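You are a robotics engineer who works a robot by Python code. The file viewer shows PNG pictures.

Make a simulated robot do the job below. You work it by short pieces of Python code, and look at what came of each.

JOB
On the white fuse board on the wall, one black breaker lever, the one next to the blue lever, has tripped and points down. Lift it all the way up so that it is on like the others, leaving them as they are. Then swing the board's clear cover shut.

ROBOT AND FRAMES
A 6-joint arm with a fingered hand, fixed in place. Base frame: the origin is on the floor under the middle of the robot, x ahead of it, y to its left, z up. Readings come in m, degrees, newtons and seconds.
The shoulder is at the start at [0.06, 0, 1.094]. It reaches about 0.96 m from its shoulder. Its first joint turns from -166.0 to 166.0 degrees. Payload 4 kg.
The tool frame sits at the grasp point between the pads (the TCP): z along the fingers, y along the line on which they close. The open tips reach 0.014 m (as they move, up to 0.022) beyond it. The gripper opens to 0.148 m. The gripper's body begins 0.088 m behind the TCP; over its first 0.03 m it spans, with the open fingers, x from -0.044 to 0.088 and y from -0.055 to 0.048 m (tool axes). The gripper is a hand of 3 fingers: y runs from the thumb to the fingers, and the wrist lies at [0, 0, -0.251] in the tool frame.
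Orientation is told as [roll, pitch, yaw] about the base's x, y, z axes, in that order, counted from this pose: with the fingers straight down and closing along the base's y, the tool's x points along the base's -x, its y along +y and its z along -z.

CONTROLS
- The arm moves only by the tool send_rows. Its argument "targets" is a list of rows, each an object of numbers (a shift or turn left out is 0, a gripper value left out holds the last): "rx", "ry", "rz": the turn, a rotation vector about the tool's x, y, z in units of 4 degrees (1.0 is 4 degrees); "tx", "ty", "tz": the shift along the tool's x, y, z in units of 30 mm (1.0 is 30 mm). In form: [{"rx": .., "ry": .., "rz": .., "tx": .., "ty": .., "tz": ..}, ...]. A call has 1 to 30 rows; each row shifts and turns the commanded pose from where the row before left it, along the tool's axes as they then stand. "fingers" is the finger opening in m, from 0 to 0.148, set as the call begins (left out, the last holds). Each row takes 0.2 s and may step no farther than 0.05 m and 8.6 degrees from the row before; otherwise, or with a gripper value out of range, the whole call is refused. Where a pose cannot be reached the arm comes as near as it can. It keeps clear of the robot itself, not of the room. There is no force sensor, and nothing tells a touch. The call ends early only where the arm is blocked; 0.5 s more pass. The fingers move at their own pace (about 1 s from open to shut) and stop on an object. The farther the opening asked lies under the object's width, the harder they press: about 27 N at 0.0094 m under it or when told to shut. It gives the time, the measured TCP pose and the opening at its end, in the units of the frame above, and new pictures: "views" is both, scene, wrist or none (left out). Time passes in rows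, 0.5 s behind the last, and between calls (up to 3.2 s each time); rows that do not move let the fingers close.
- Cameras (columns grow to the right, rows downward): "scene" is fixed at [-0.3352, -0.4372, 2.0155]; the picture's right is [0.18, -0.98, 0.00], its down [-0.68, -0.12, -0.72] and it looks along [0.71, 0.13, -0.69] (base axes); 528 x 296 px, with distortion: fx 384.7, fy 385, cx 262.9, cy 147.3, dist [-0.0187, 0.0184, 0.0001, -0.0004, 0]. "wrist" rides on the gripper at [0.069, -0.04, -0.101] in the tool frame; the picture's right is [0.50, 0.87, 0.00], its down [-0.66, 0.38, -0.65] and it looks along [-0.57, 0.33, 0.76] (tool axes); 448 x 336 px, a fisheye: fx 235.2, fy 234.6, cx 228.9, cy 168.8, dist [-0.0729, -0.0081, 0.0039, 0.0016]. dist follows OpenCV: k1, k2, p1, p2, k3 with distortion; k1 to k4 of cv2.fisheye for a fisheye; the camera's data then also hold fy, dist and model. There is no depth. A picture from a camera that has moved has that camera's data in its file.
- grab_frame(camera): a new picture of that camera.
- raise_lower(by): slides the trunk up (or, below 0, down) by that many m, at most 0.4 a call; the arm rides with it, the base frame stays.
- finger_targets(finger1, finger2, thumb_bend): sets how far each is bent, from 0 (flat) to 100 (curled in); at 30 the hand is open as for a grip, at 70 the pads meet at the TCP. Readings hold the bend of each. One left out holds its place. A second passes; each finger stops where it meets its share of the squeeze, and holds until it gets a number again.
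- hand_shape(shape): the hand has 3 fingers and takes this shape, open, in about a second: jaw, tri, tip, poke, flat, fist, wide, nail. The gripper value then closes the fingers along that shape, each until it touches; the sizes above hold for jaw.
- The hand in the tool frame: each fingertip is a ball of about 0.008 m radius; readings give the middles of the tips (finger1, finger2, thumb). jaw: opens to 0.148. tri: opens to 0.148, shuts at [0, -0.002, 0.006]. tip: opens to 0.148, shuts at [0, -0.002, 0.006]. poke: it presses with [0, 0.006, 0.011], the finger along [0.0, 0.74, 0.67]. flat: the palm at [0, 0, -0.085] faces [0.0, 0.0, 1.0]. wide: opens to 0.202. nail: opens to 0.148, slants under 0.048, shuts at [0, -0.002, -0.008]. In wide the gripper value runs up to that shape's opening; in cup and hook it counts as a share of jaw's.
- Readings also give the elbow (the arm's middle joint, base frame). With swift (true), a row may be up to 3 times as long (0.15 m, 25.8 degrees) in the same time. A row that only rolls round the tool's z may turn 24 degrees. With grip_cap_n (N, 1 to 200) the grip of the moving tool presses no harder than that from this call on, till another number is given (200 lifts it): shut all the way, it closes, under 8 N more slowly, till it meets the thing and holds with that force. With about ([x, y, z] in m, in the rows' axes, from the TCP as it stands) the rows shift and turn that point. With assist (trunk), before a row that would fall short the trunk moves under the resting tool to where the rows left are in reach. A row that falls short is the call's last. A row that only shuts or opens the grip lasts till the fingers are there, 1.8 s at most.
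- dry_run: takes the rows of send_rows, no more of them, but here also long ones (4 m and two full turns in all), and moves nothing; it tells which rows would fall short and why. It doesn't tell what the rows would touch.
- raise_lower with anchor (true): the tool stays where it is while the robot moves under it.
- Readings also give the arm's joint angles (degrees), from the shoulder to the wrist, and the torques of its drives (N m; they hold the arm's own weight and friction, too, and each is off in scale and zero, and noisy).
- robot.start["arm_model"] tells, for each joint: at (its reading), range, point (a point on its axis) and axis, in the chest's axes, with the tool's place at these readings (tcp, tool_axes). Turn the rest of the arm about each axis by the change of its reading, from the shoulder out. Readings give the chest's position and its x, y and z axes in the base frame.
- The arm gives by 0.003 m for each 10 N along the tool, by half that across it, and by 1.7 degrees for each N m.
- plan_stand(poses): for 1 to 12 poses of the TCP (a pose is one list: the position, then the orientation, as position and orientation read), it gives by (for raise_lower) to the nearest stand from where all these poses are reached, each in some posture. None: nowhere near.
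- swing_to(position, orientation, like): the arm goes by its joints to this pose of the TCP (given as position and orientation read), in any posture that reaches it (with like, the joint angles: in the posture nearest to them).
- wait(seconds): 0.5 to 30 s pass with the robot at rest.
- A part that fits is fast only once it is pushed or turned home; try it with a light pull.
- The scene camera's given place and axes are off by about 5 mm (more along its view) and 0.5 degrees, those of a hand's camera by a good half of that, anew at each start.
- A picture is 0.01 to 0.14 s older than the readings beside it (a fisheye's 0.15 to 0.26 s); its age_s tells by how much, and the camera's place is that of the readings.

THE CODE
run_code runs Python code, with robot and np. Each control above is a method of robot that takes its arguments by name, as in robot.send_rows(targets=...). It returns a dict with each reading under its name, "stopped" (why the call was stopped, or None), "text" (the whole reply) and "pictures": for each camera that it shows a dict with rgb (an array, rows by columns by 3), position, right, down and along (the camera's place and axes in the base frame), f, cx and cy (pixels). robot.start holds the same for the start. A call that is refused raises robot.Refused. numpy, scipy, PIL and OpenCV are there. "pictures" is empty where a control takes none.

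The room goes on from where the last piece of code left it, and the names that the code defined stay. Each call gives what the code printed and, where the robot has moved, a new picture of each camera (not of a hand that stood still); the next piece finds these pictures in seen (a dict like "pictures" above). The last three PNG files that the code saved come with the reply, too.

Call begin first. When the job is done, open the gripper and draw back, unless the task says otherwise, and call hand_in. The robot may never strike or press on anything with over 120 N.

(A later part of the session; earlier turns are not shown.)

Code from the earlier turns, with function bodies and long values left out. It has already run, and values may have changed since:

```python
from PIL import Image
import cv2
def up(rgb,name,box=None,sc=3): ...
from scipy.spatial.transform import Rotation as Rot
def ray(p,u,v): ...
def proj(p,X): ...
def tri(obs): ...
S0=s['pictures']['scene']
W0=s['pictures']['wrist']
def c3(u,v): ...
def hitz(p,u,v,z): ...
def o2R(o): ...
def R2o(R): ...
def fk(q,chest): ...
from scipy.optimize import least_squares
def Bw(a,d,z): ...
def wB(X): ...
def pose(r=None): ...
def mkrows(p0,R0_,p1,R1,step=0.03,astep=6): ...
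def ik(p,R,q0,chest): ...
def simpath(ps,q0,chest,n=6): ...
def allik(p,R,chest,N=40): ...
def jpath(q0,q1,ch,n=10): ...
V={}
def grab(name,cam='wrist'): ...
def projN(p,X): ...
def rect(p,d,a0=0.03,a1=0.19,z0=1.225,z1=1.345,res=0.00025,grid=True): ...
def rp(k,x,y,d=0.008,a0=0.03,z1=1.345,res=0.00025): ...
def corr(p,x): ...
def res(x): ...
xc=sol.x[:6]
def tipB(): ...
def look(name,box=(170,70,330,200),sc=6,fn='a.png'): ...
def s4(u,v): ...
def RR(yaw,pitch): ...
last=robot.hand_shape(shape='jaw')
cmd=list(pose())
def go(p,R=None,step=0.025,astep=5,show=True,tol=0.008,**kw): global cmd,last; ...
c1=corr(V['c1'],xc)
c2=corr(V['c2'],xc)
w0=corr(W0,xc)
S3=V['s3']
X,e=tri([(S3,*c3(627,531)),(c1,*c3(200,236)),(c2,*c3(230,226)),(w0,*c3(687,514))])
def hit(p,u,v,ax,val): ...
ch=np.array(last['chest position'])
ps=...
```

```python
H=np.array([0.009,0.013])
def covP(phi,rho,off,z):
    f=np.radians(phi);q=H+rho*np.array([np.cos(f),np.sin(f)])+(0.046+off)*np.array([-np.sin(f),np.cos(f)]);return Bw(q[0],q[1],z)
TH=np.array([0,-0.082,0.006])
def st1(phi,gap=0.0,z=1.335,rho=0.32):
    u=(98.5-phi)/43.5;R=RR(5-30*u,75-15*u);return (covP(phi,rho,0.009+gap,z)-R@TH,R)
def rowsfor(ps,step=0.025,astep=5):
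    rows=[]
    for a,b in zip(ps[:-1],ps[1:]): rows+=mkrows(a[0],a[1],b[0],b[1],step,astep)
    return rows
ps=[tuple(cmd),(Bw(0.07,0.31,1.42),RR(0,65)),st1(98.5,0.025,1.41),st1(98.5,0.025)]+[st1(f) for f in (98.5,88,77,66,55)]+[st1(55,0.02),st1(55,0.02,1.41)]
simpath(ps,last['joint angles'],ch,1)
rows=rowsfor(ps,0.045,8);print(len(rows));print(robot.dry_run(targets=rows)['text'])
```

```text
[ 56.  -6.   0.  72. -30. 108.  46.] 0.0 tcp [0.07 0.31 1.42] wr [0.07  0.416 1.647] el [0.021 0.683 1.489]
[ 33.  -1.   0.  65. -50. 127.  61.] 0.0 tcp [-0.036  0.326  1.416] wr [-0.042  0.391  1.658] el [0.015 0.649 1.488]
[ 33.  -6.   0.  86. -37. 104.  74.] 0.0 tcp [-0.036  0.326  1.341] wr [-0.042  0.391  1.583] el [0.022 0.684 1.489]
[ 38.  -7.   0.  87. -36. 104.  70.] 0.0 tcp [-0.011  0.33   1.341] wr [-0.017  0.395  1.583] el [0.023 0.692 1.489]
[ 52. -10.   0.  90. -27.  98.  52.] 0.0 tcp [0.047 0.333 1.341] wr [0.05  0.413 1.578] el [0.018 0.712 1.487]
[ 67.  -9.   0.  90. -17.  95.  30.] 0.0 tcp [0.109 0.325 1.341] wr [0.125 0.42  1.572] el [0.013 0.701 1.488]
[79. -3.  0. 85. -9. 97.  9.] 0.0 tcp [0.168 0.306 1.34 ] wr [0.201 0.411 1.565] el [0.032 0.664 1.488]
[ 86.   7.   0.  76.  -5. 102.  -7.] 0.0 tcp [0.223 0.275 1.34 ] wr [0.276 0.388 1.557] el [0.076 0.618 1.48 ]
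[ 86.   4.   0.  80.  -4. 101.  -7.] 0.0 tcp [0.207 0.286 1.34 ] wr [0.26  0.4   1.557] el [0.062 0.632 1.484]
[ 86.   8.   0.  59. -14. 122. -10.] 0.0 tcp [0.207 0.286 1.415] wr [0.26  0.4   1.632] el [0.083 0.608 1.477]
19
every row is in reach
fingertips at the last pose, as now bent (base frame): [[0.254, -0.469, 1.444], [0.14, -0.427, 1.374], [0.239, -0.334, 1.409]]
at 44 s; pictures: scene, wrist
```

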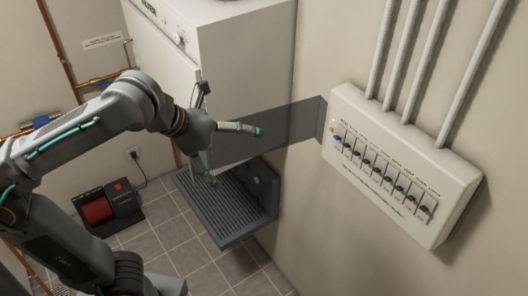

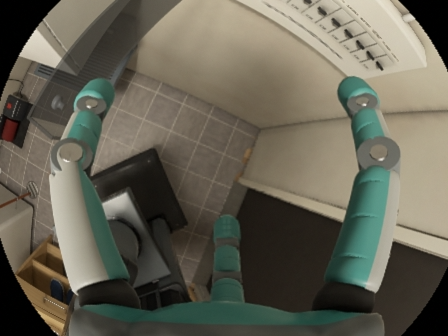

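```python
go(*ps[1]);go(*ps[2]);last=robot.wait(seconds=0.5)
def overlay(p,phi,fn,sc=3,box=None):
    im=cv2.resize(p['rgb'],None,fx=sc,fy=sc,interpolation=cv2.INTER_CUBIC)
    c=corr(p,xc) if p['model']=='fisheye' else corr(p,xs)
    pts=[covP(phi,r,0,z) for z in (1.367,1.212) for r in np.linspace(0,0.405,10)]+[covP(phi,r,-0.046,z) for z in (1.367,1.212) for r in (0,0.405)]
    for X in pts:
        u,v=proj(c,X);cv2.circle(im,(int((u+.5)*sc),int((v+.5)*sc)),3,(255,0,0),-1)
    if box: im=im[box[1]*sc:box[3]*sc,box[0]*sc:box[2]*sc]
    Image.fromarray(im).save(fn)
# scene-camera correction from points measured with the hand camera
kp=[((0.0724,0.035,1.2975),s4(706,269)),((0.1094,0.035,1.2975),s4(745,299)),((0.1468,0.035,1.2975),s4(783,331)),((-0.0954,0.4053,1.3653),s4(93,257)),((0.4149,0.0068,1.4083),c3(1395,560)),((0.005,0.009,1.408),s4(687,80)),((-0.1094,0.3814,1.2863),s4(135,322))]
def rs(x): return np.r_[x[:3]/0.007,x[3:]/np.radians(0.5),np.concatenate([(proj(corr(S0,x),Bw(*X))-uv)/0.7 for X,uv in kp])]
so=least_squares(rs,np.zeros(6),x_scale=0.01);xs=so.x;print(xs,rs(xs).round(1))
overlay(grab('c4'),98.5,'a.png');overlay(grab('s4','scene'),98.5,'b.png',5,(150,50,370,200))
```

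```text
at [0.0692 0.3082 1.419 ] err [-0.0008 -0.0018 -0.001 ] rot [ 0.06 -0.4   0.09] q [55.3, -5.6, 0.0, 72.3, -30.4, 108.1, 46.3]
at [-0.0399  0.3246  1.4152] err [-0.0041 -0.0018 -0.0006] rot [-0.05 -0.3   0.19] q [32.5, -0.2, 0.0, 64.0, -50.3, 128.0, 60.8]
[ 0.0011 -0.0005  0.0062 -0.0053 -0.0026 -0.0118] [ 0.2 -0.1  0.9 -0.6 -0.3 -1.4 -0.2  0.2 -1.   0.5 -0.8  0.7  0.8  0.8
  0.2 -0.8  1.  -1.  -0.1 -0.1]
at 48 s; pictures: scene, wrist, a.png, b.png
```

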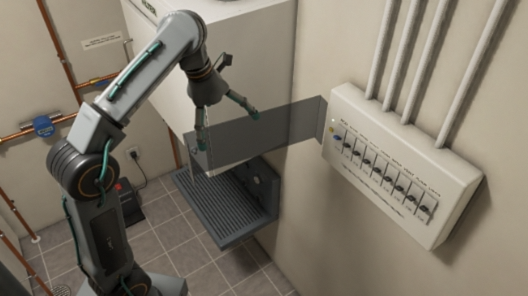

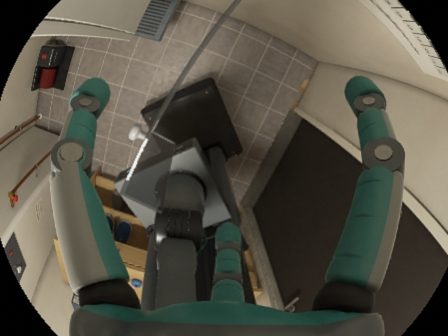

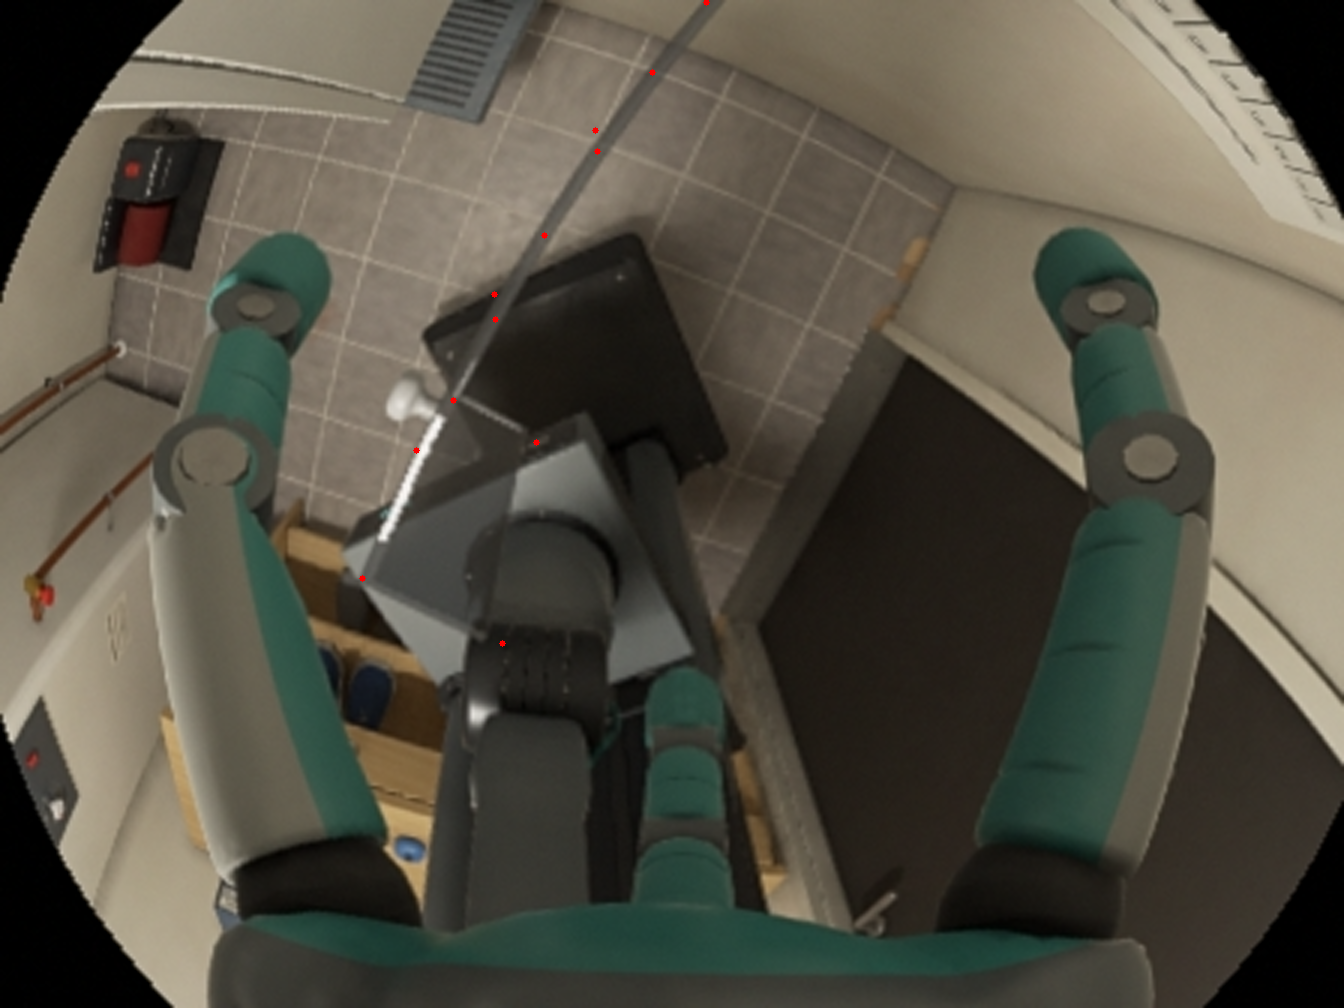

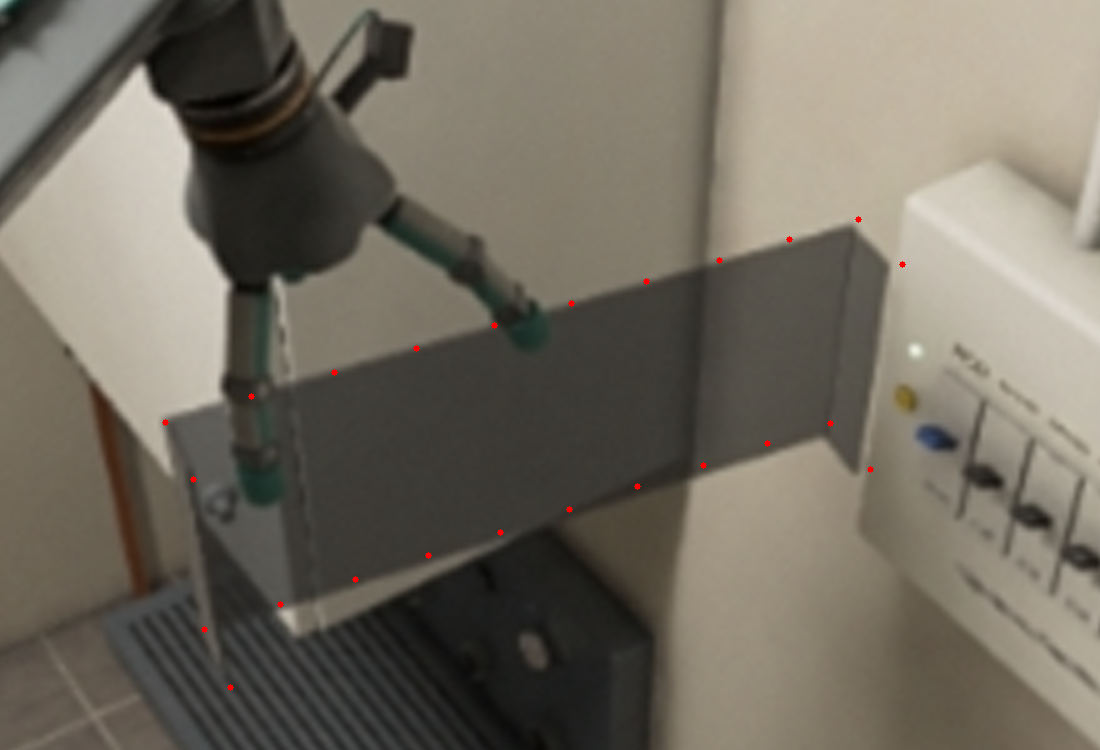

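```python
def gopath(ps,step=0.012,astep=3):
    global last,cmd
    rows=rowsfor([tuple(cmd)]+list(ps),step,astep);assert len(rows)<=30,len(rows)
    last=robot.send_rows(targets=rows);P,Rm=pose()
    if last['stopped'] or np.linalg.norm(P-ps[-1][0])>0.01:
        print('STOPPED/short',last['stopped'],wB(P));cmd=[P,Rm];raise RuntimeError(last['text'])
    cmd=[np.array(ps[-1][0]),ps[-1][1]];print('at',wB(P),'err',wB(P)-wB(cmd[0]),'q',last['joint angles'],'tq',last['joint torques'],last['fingertips'][2])
gopath([st1(98.5,0.025)],0.015)
gopath([st1(f) for f in (98.5,94,89,84)],0.007)
last=robot.wait(seconds=0.5)
overlay(grab('c5'),84,'a.png');overlay(grab('s5','scene'),84,'b.png',5,(150,50,370,200))
```

```text
at [-0.0388  0.325   1.3398] err [-0.0029 -0.0014 -0.001 ] q [32.8, -5.7, 0.0, 85.2, -37.2, 104.6, 74.5] tq [0.86, -8.21, -0.12, -8.26, 0.0, -0.22, 0.05] [-0.0003, -0.0824, 0.0063]
at [0.0664 0.3299 1.3406] err [-0.0032 -0.0019 -0.    ] q [56.9, -10.0, 0.0, 90.4, -23.3, 96.8, 44.2] tq [0.69, -5.33, -0.02, -8.83, 0.12, -0.16, 0.01] [-0.0003, -0.0824, 0.0063]
at 54 s; pictures: scene, wrist, a.png, b.png
```

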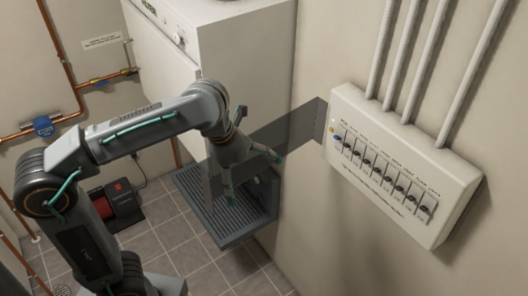

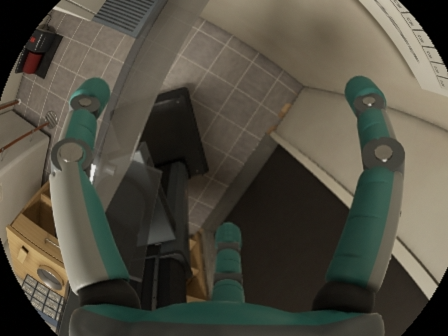

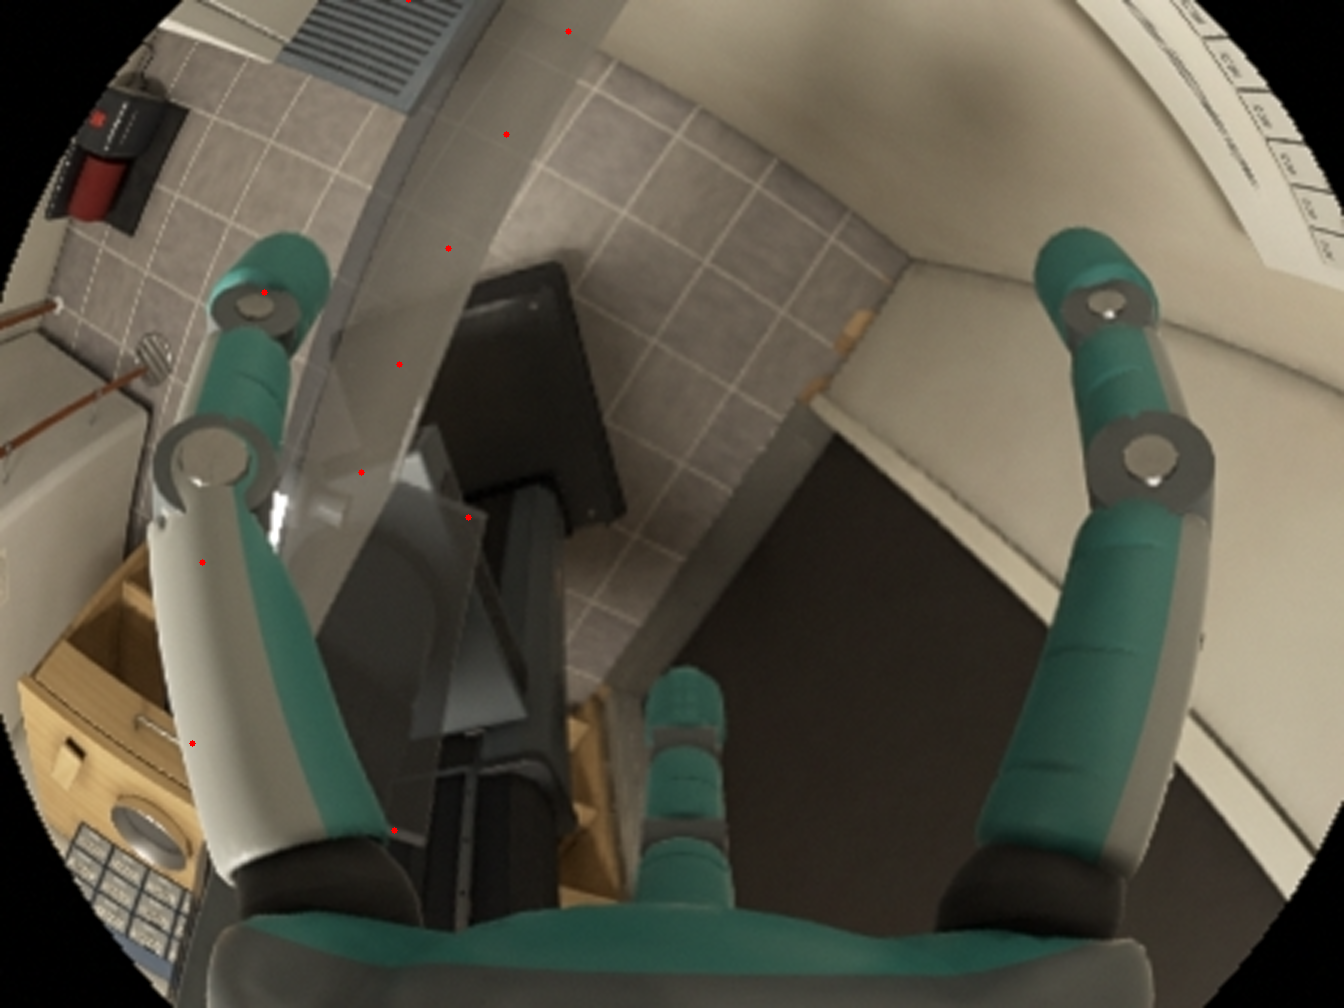

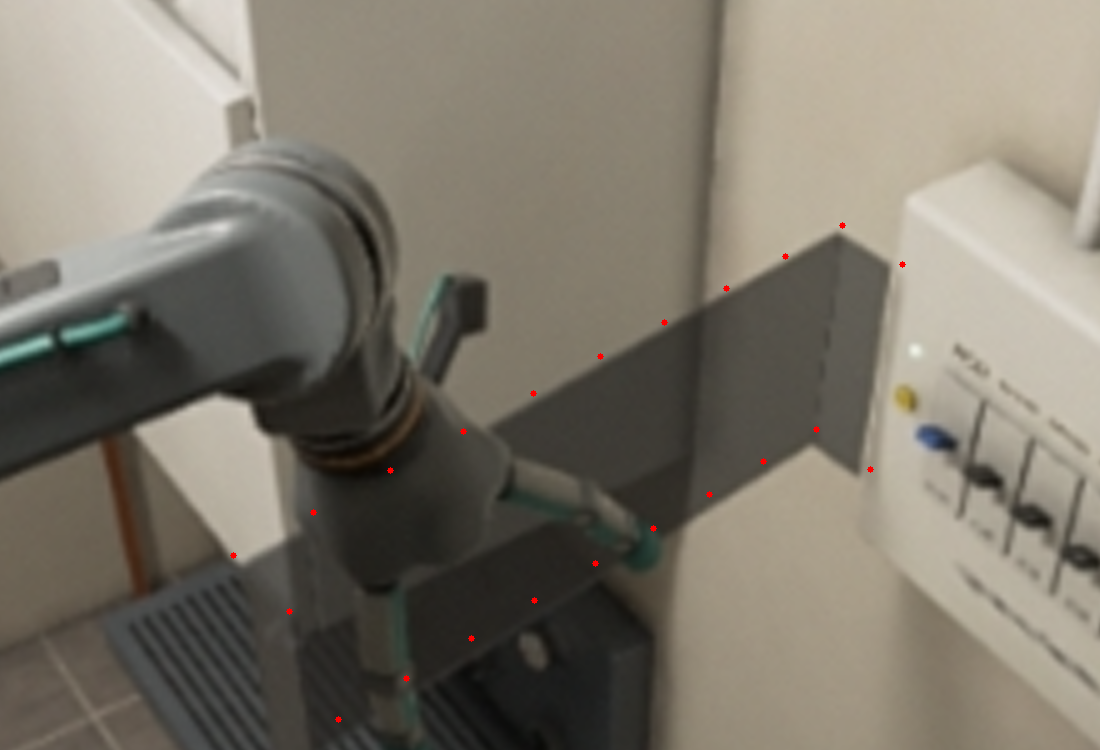

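```python
gopath([st1(f) for f in (79,74,69,64,59,55)],0.008)
last=robot.wait(seconds=0.5)
overlay(grab('s6','scene'),54,'a.png',5,(150,50,400,260))
gopath([st1(55,0.015)],0.008)
gopath([st1(55,0.015,1.415)],0.015)
last=robot.wait(seconds=1)
overlay(grab('c7'),54,'b.png');overlay(grab('s7','scene'),54,'c.png',5,(150,50,400,260))
```

```text
at [0.2199 0.2721 1.3399] err [-0.0032 -0.0027 -0.0003] q [85.9, 6.8, 0.0, 75.8, -4.8, 102.5, -7.0] tq [0.72, -12.52, -0.13, -8.87, 0.3, 0.08, 0.0] [-0.0003, -0.0824, 0.0063]
at [0.2083 0.2803 1.3388] err [-0.0025 -0.0031 -0.0014] q [85.4, 4.5, 0.0, 78.7, -4.3, 101.2, -6.2] tq [-0.41, -12.37, -0.01, -8.34, 0.28, 0.04, 0.1] [-0.0003, -0.0824, 0.0063]
at [0.2083 0.2798 1.4196] err [-0.0025 -0.0035 -0.0006] q [85.3, 10.0, 0.0, 55.8, -15.9, 123.8, -10.0] tq [0.23, -12.92, -0.01, -7.84, 0.26, 0.08, -0.01] [-0.0003, -0.0824, 0.0063]
at 63 s; pictures: scene, wrist, a.png, b.png, c.png
```

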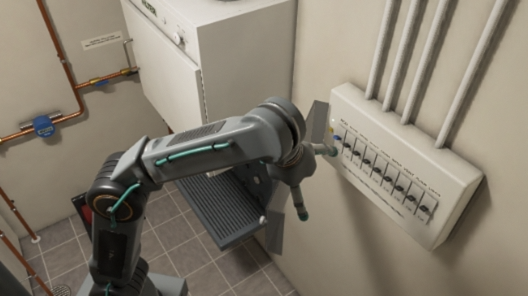

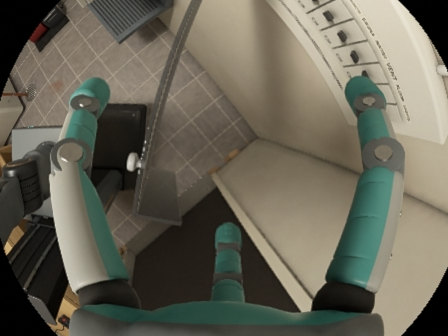

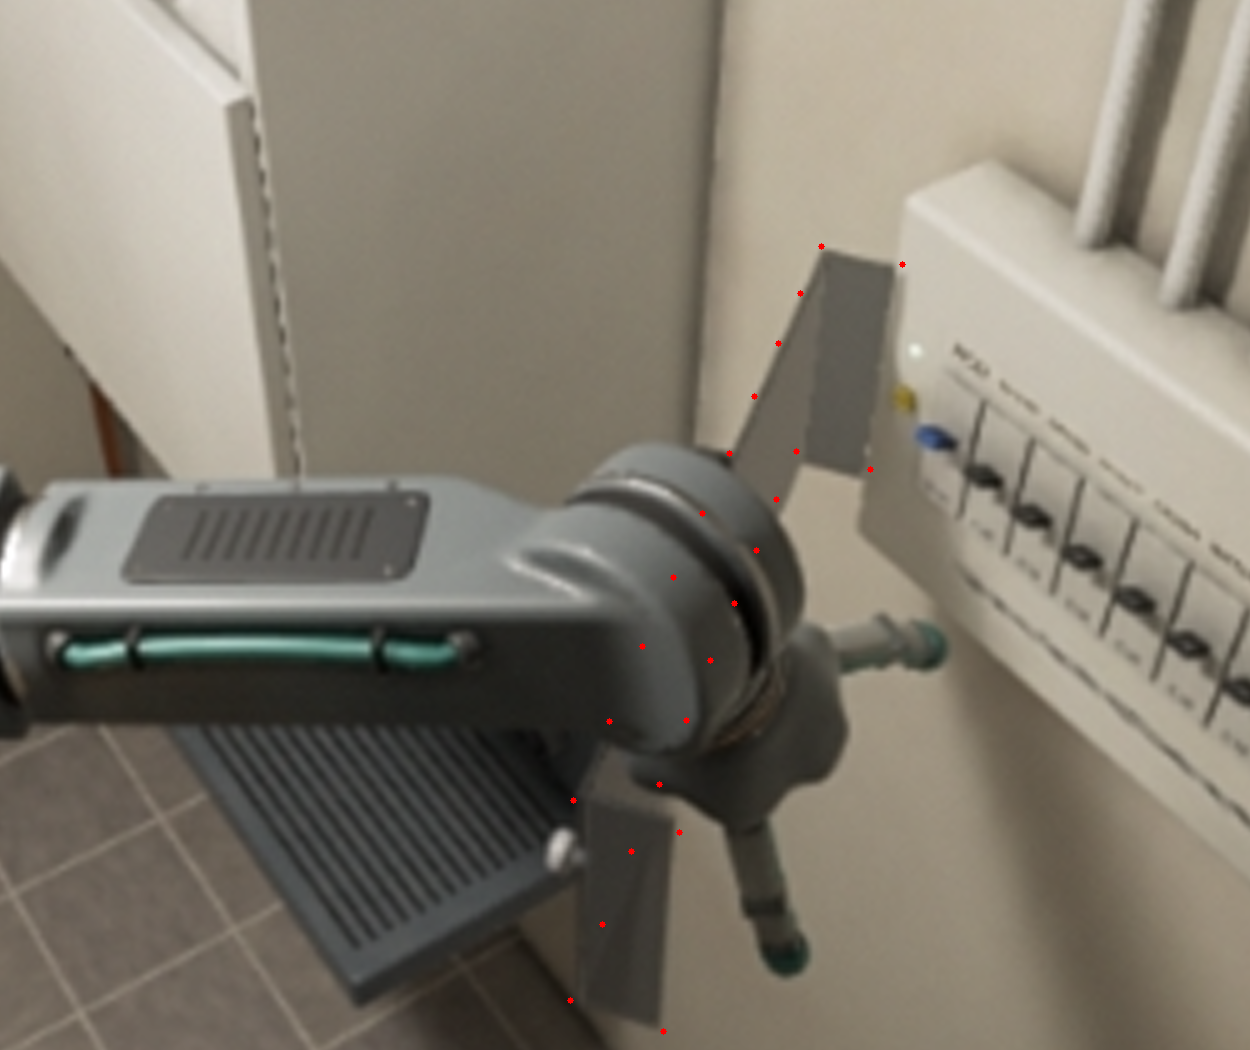

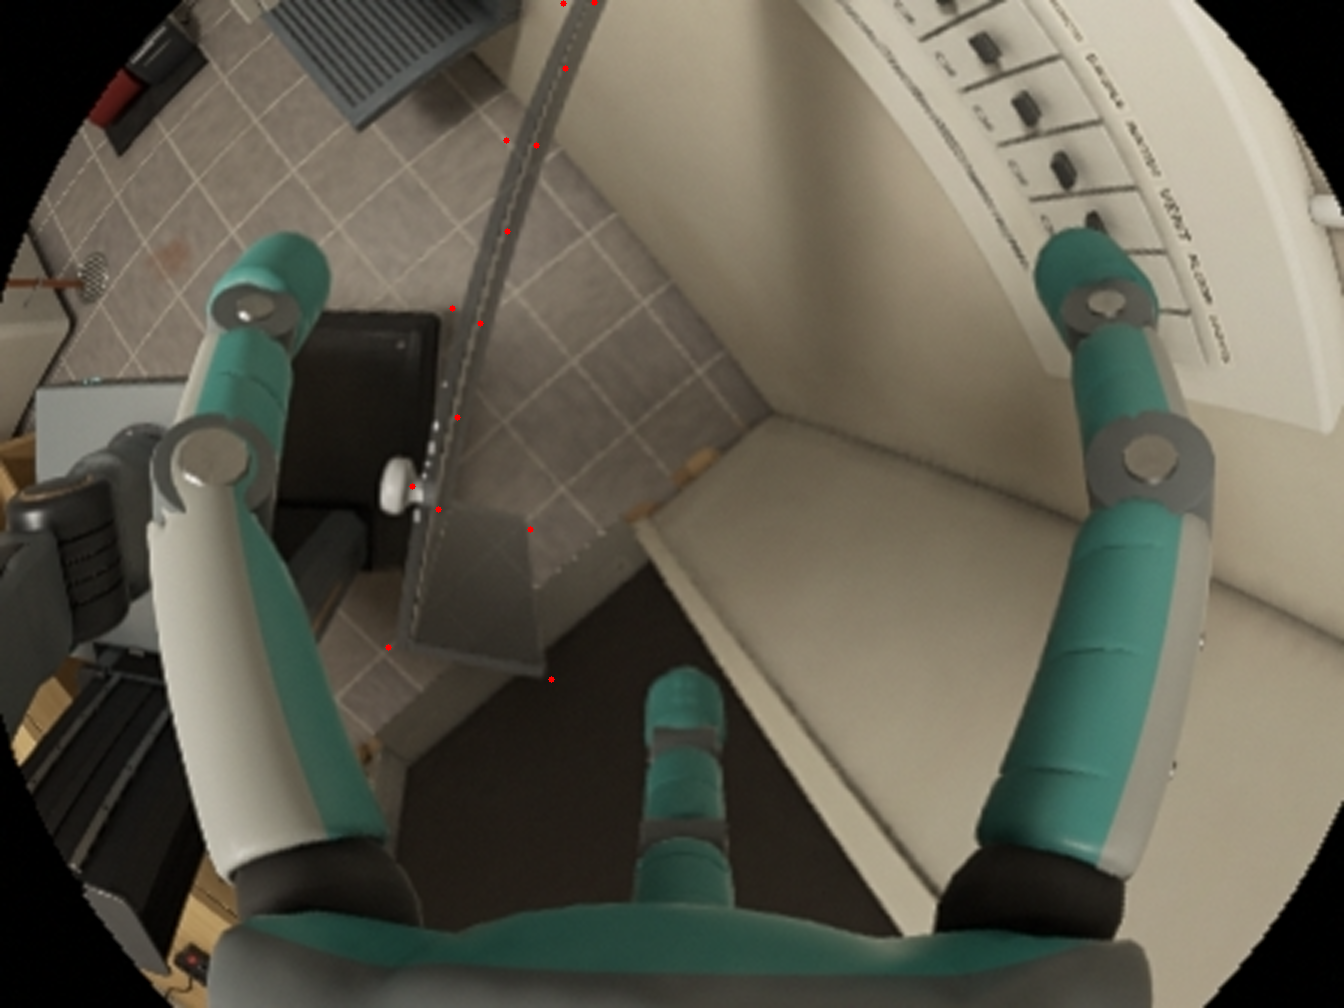

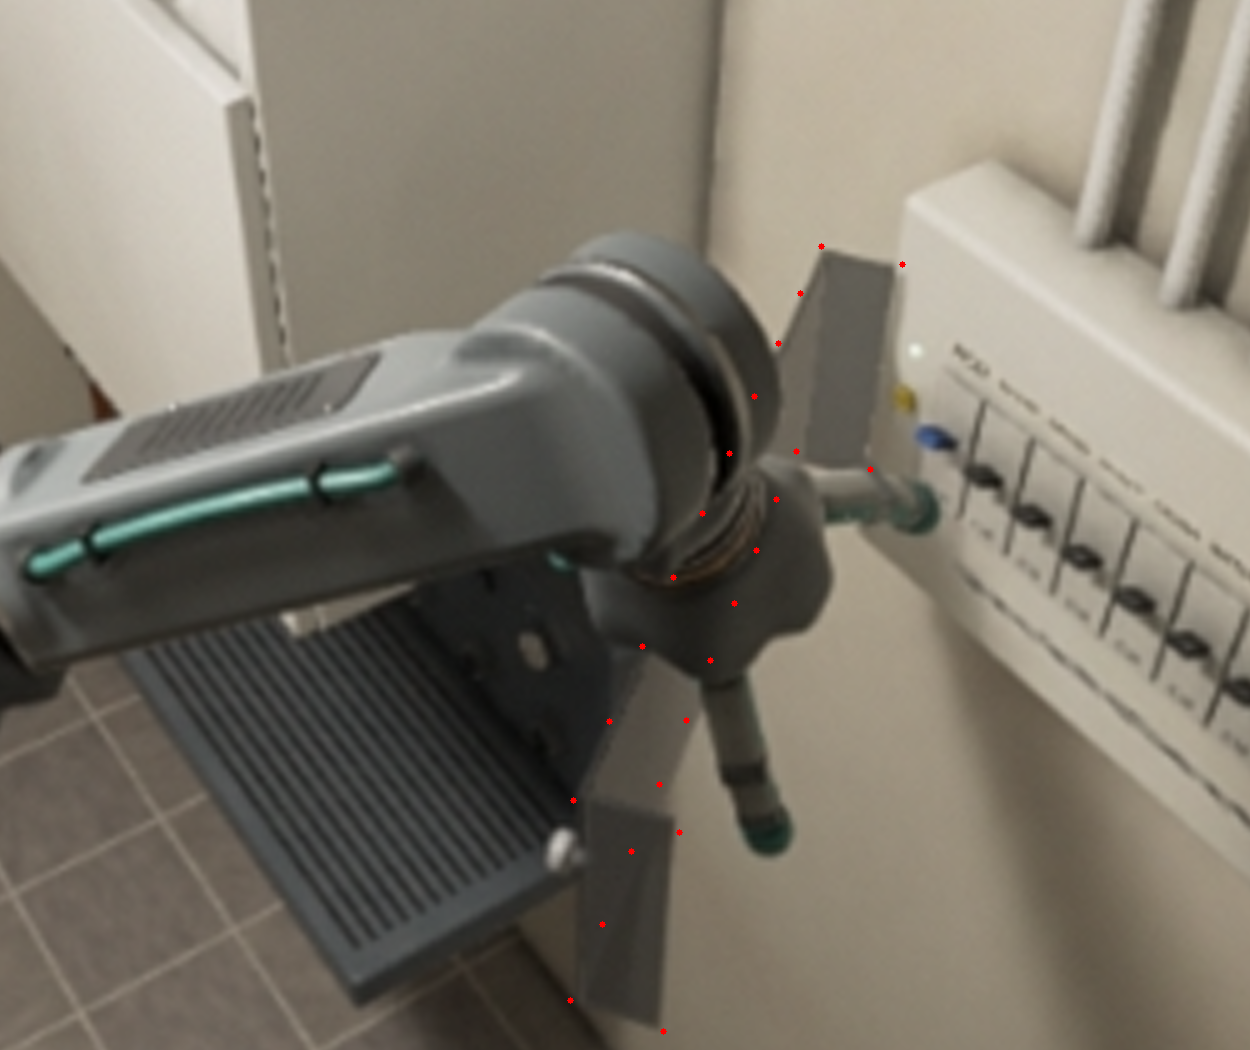

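```python
TP=np.array([0,0.001,0.006])
def st2(phi,gap=0.0,z=None):
    yaw=np.interp(phi,[0,15,35,54],[0,8,20,33]);pit=np.interp(phi,[0,15,35,54],[12,22,38,54])
    zz=np.interp(phi,[0,15,35,54],[1.325,1.332,1.34,1.344]) if z is None else z
    R=RR(yaw,pit);return (covP(phi,0.33,0.009-0.003+gap,zz)-R@TP,R)
ps=[tuple(cmd),(Bw(0.17,0.30,1.415),RR(0,58)),st2(54,0.025,1.41),st2(54,0.025)]+[st2(f) for f in (54,45,35,25,15,7,0)]
simpath(ps,last['joint angles'],ch,1)
rows=rowsfor(ps,0.045,8);print(len(rows));print(robot.dry_run(targets=rows)['text'])
```

```text
[ 76.  -5.   0.  75. -14.  98.  31.] 0.0 tcp [0.17  0.3   1.415] wr [0.17  0.433 1.628] el [0.025 0.674 1.489]
[ 54. -13.   0.  85. -41.  89.  87.] 0.0 tcp [0.138 0.328 1.415] wr [0.058 0.451 1.618] el [0.013 0.732 1.485]
[ 54. -16.   0. 100. -36.  75.  96.] 0.0 tcp [0.138 0.328 1.349] wr [0.058 0.451 1.552] el [0.01  0.754 1.482]
[ 58. -14.   0.  98. -33.  73.  92.] 0.0 tcp [0.158 0.313 1.349] wr [0.078 0.437 1.552] el [0.008 0.735 1.485]
[ 69. -13.   0. 102. -18.  55.  80.] 0.0 tcp [0.203 0.286 1.346] wr [0.125 0.441 1.528] el [0.001 0.726 1.486]
[ 78.  -9.   0. 104.   7.  41.  57.] 0.0 tcp [0.247 0.249 1.344] wr [0.179 0.435 1.498] el [0.009 0.698 1.488]
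[ 84.  -2.   0. 103.  38.  34.  26.] 0.0 tcp [0.284 0.204 1.339] wr [0.231 0.415 1.464] el [0.037 0.66  1.488]
[ 87.   7.   0. 100.  65.  37.  -5.] 0.0 tcp [0.313 0.154 1.334] wr [0.28  0.384 1.428] el [0.076 0.617 1.48 ]
[ 87.  14.   0.  94.  76.  42. -20.] 0.0 tcp [0.329 0.11  1.33 ] wr [0.313 0.35  1.402] el [0.109 0.58  1.466]
[ 86.  21.   0.  89.  82.  47. -28.] 0.0 tcp [0.338 0.071 1.326] wr [0.338 0.316 1.378] el [0.137 0.547 1.447]
23
every row is in reach
fingertips at the last pose, as now bent (base frame): [[0.253, -0.698, 1.392], [0.232, -0.677, 1.253], [0.33, -0.601, 1.323]]
at 63 s; pictures: scene, wrist
```

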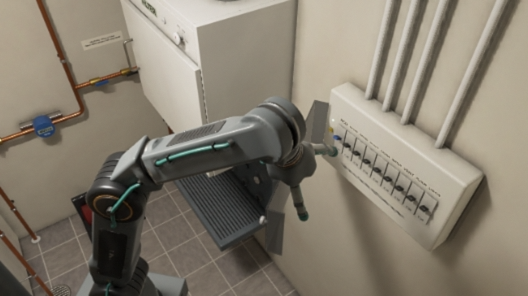

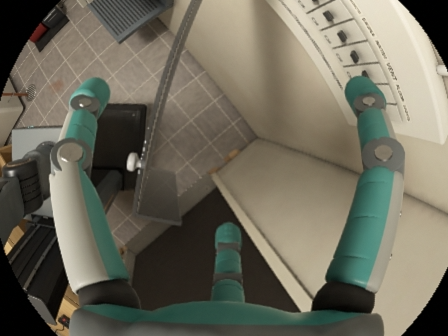

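```python
last=robot.hand_shape(shape='poke');last=robot.wait(seconds=0.5);print(last['fingertips'])
go(*ps[1]);go(*ps[2]);gopath([ps[3]],0.012);last=robot.wait(seconds=0.5)
overlay(grab('c8'),54,'a.png');overlay(grab('s8','scene'),54,'b.png',5,(150,50,400,260))
```

```text
[[0.017, 0.0101, -0.0326], [-0.0162, 0.0099, -0.033], [-0.0001, -0.0004, 0.0062]]
at [0.1672 0.2977 1.4154] err [-0.0028 -0.0023  0.0004] rot [-0.01 -0.1   0.17] q [75.8, -4.2, 0.0, 74.8, -14.2, 98.1, 31.2]
at [0.1354 0.3249 1.4144] err [-0.0025 -0.0027 -0.0005] rot [ 0.02 -0.3  -0.16] q [53.6, -12.9, 0.0, 84.9, -41.1, 89.6, 87.7]
at [0.135  0.3249 1.349 ] err [-0.0029 -0.0027  0.0001] q [53.5, -16.1, 0.0, 100.2, -36.8, 75.0, 96.5] tq [0.49, -4.42, -0.17, -8.77, -0.14, -0.44, 0.06] [-0.0001, -0.0004, 0.0062]
at 71 s; pictures: scene, wrist, a.png, b.png
```

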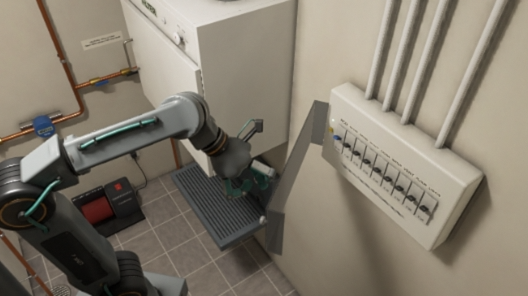

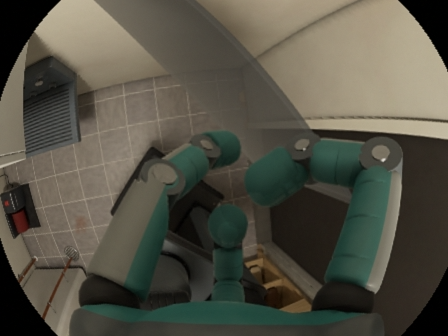

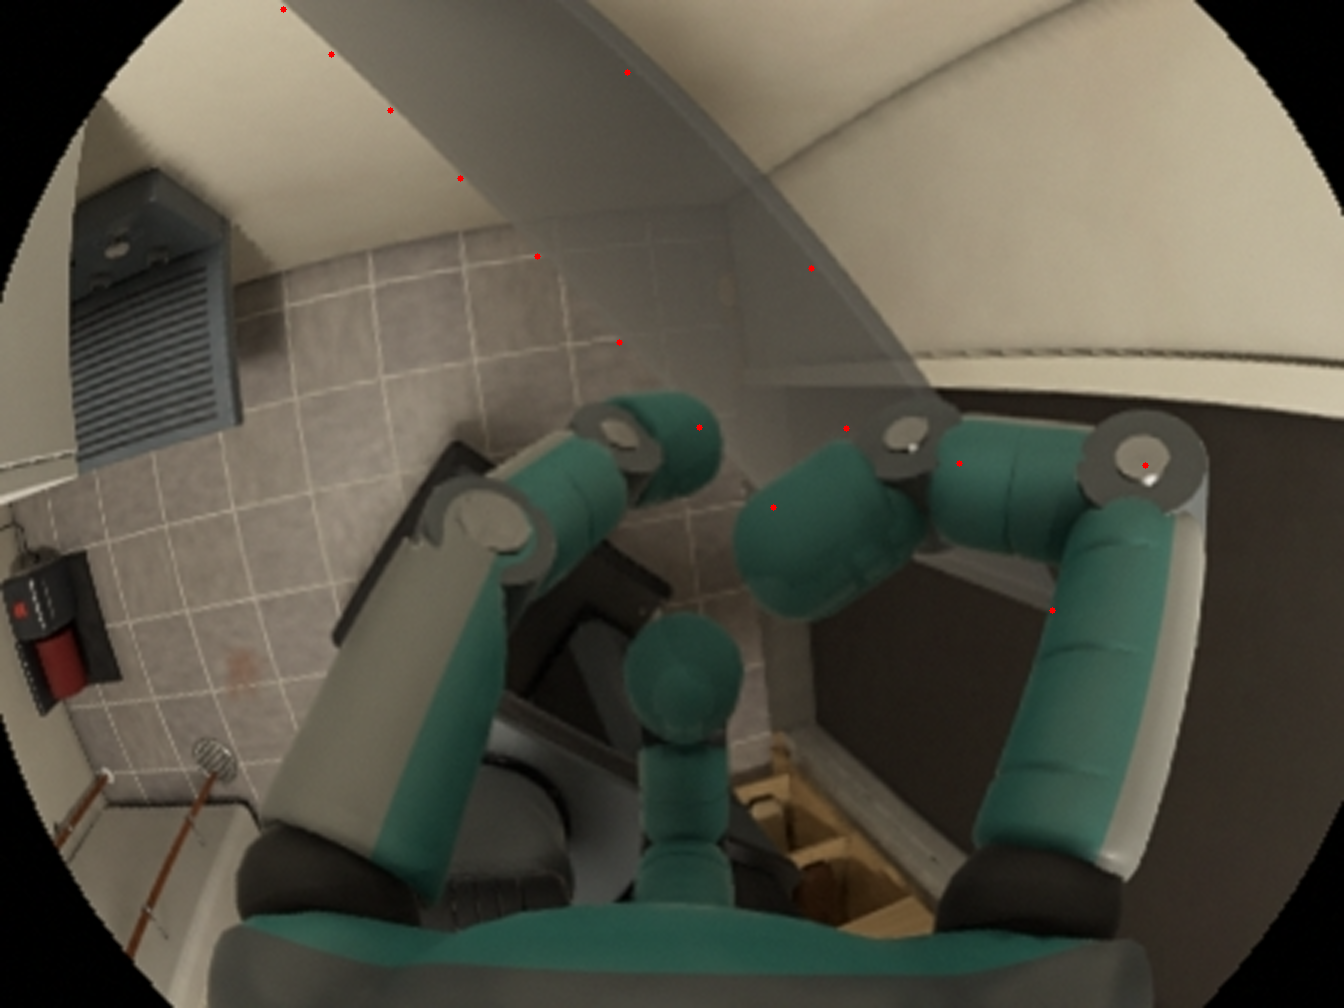

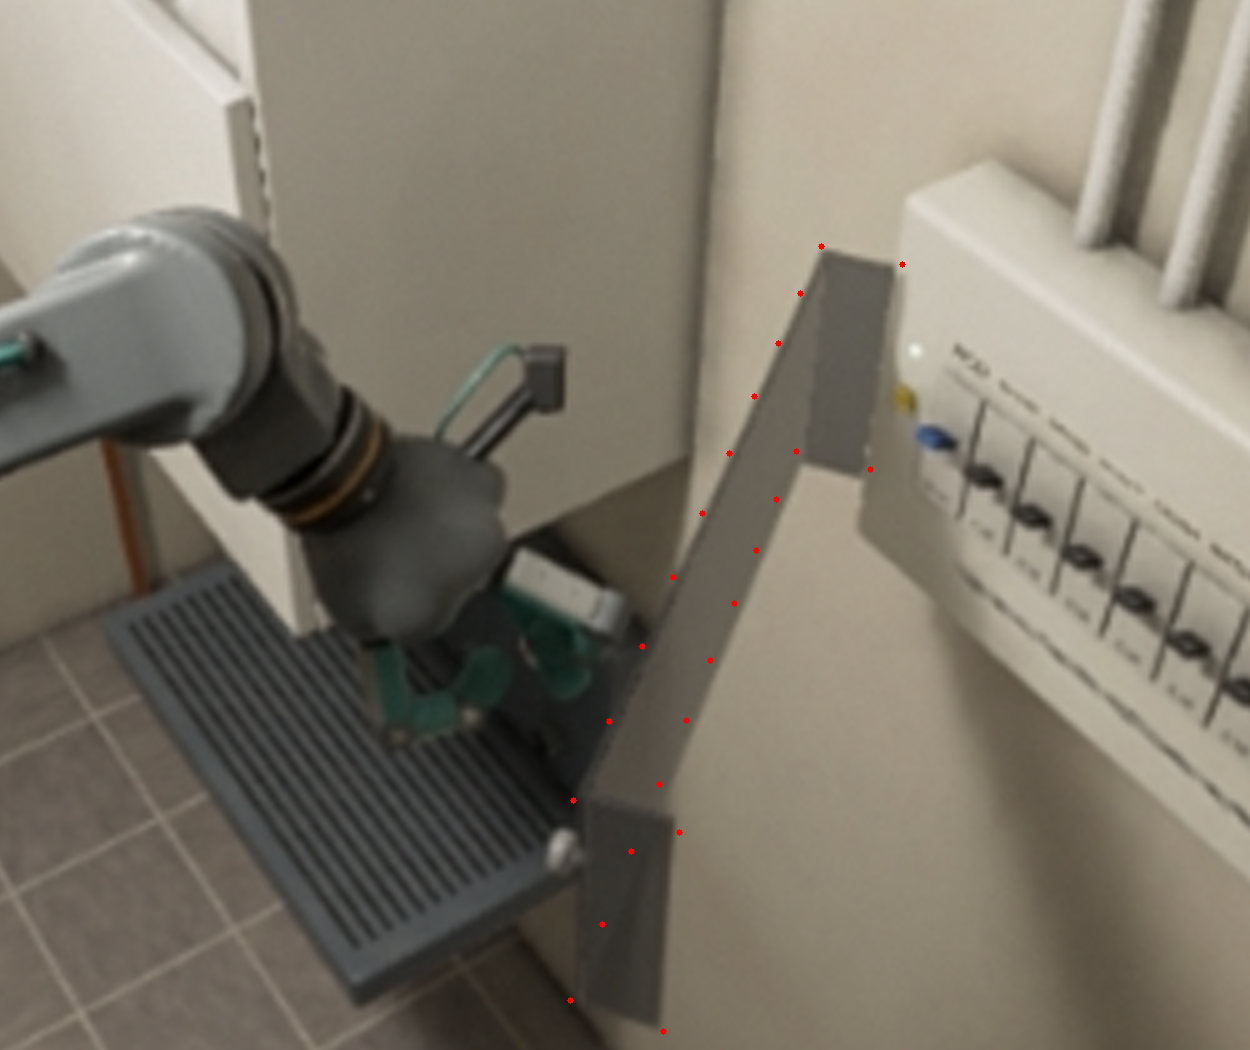

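```python
gopath([st2(f) for f in (54,49,44,39,35,30)],0.008)
last=robot.wait(seconds=0.5);overlay(grab('s9','scene'),30,'c.png',4,(200,60,500,296))
gopath([st2(f) for f in (25,20,15,11,8)],0.007)
last=robot.wait(seconds=0.5)
overlay(grab('c10'),8,'a.png');overlay(grab('s10','scene'),8,'b.png',5,(260,60,500,280))
```

```text
at [0.2632 0.2257 1.3398] err [-0.0032 -0.0018 -0.0016] q [80.6, -5.4, 0.0, 103.7, 21.0, 36.0, 44.0] tq [0.72, -8.32, -0.05, -9.95, 0.21, -0.43, 0.04] [-0.0001, -0.0004, 0.0062]
at [0.3233 0.112  1.329 ] err [-0.0038 -0.004  -0.0015] q [86.2, 13.3, 0.0, 95.1, 74.9, 40.6, -17.5] tq [0.66, -16.16, -0.15, -9.81, 0.42, 0.21, 0.03] [-0.0001, -0.0004, 0.0062]
at 82 s; pictures: scene, wrist, c.png, a.png, b.png
```

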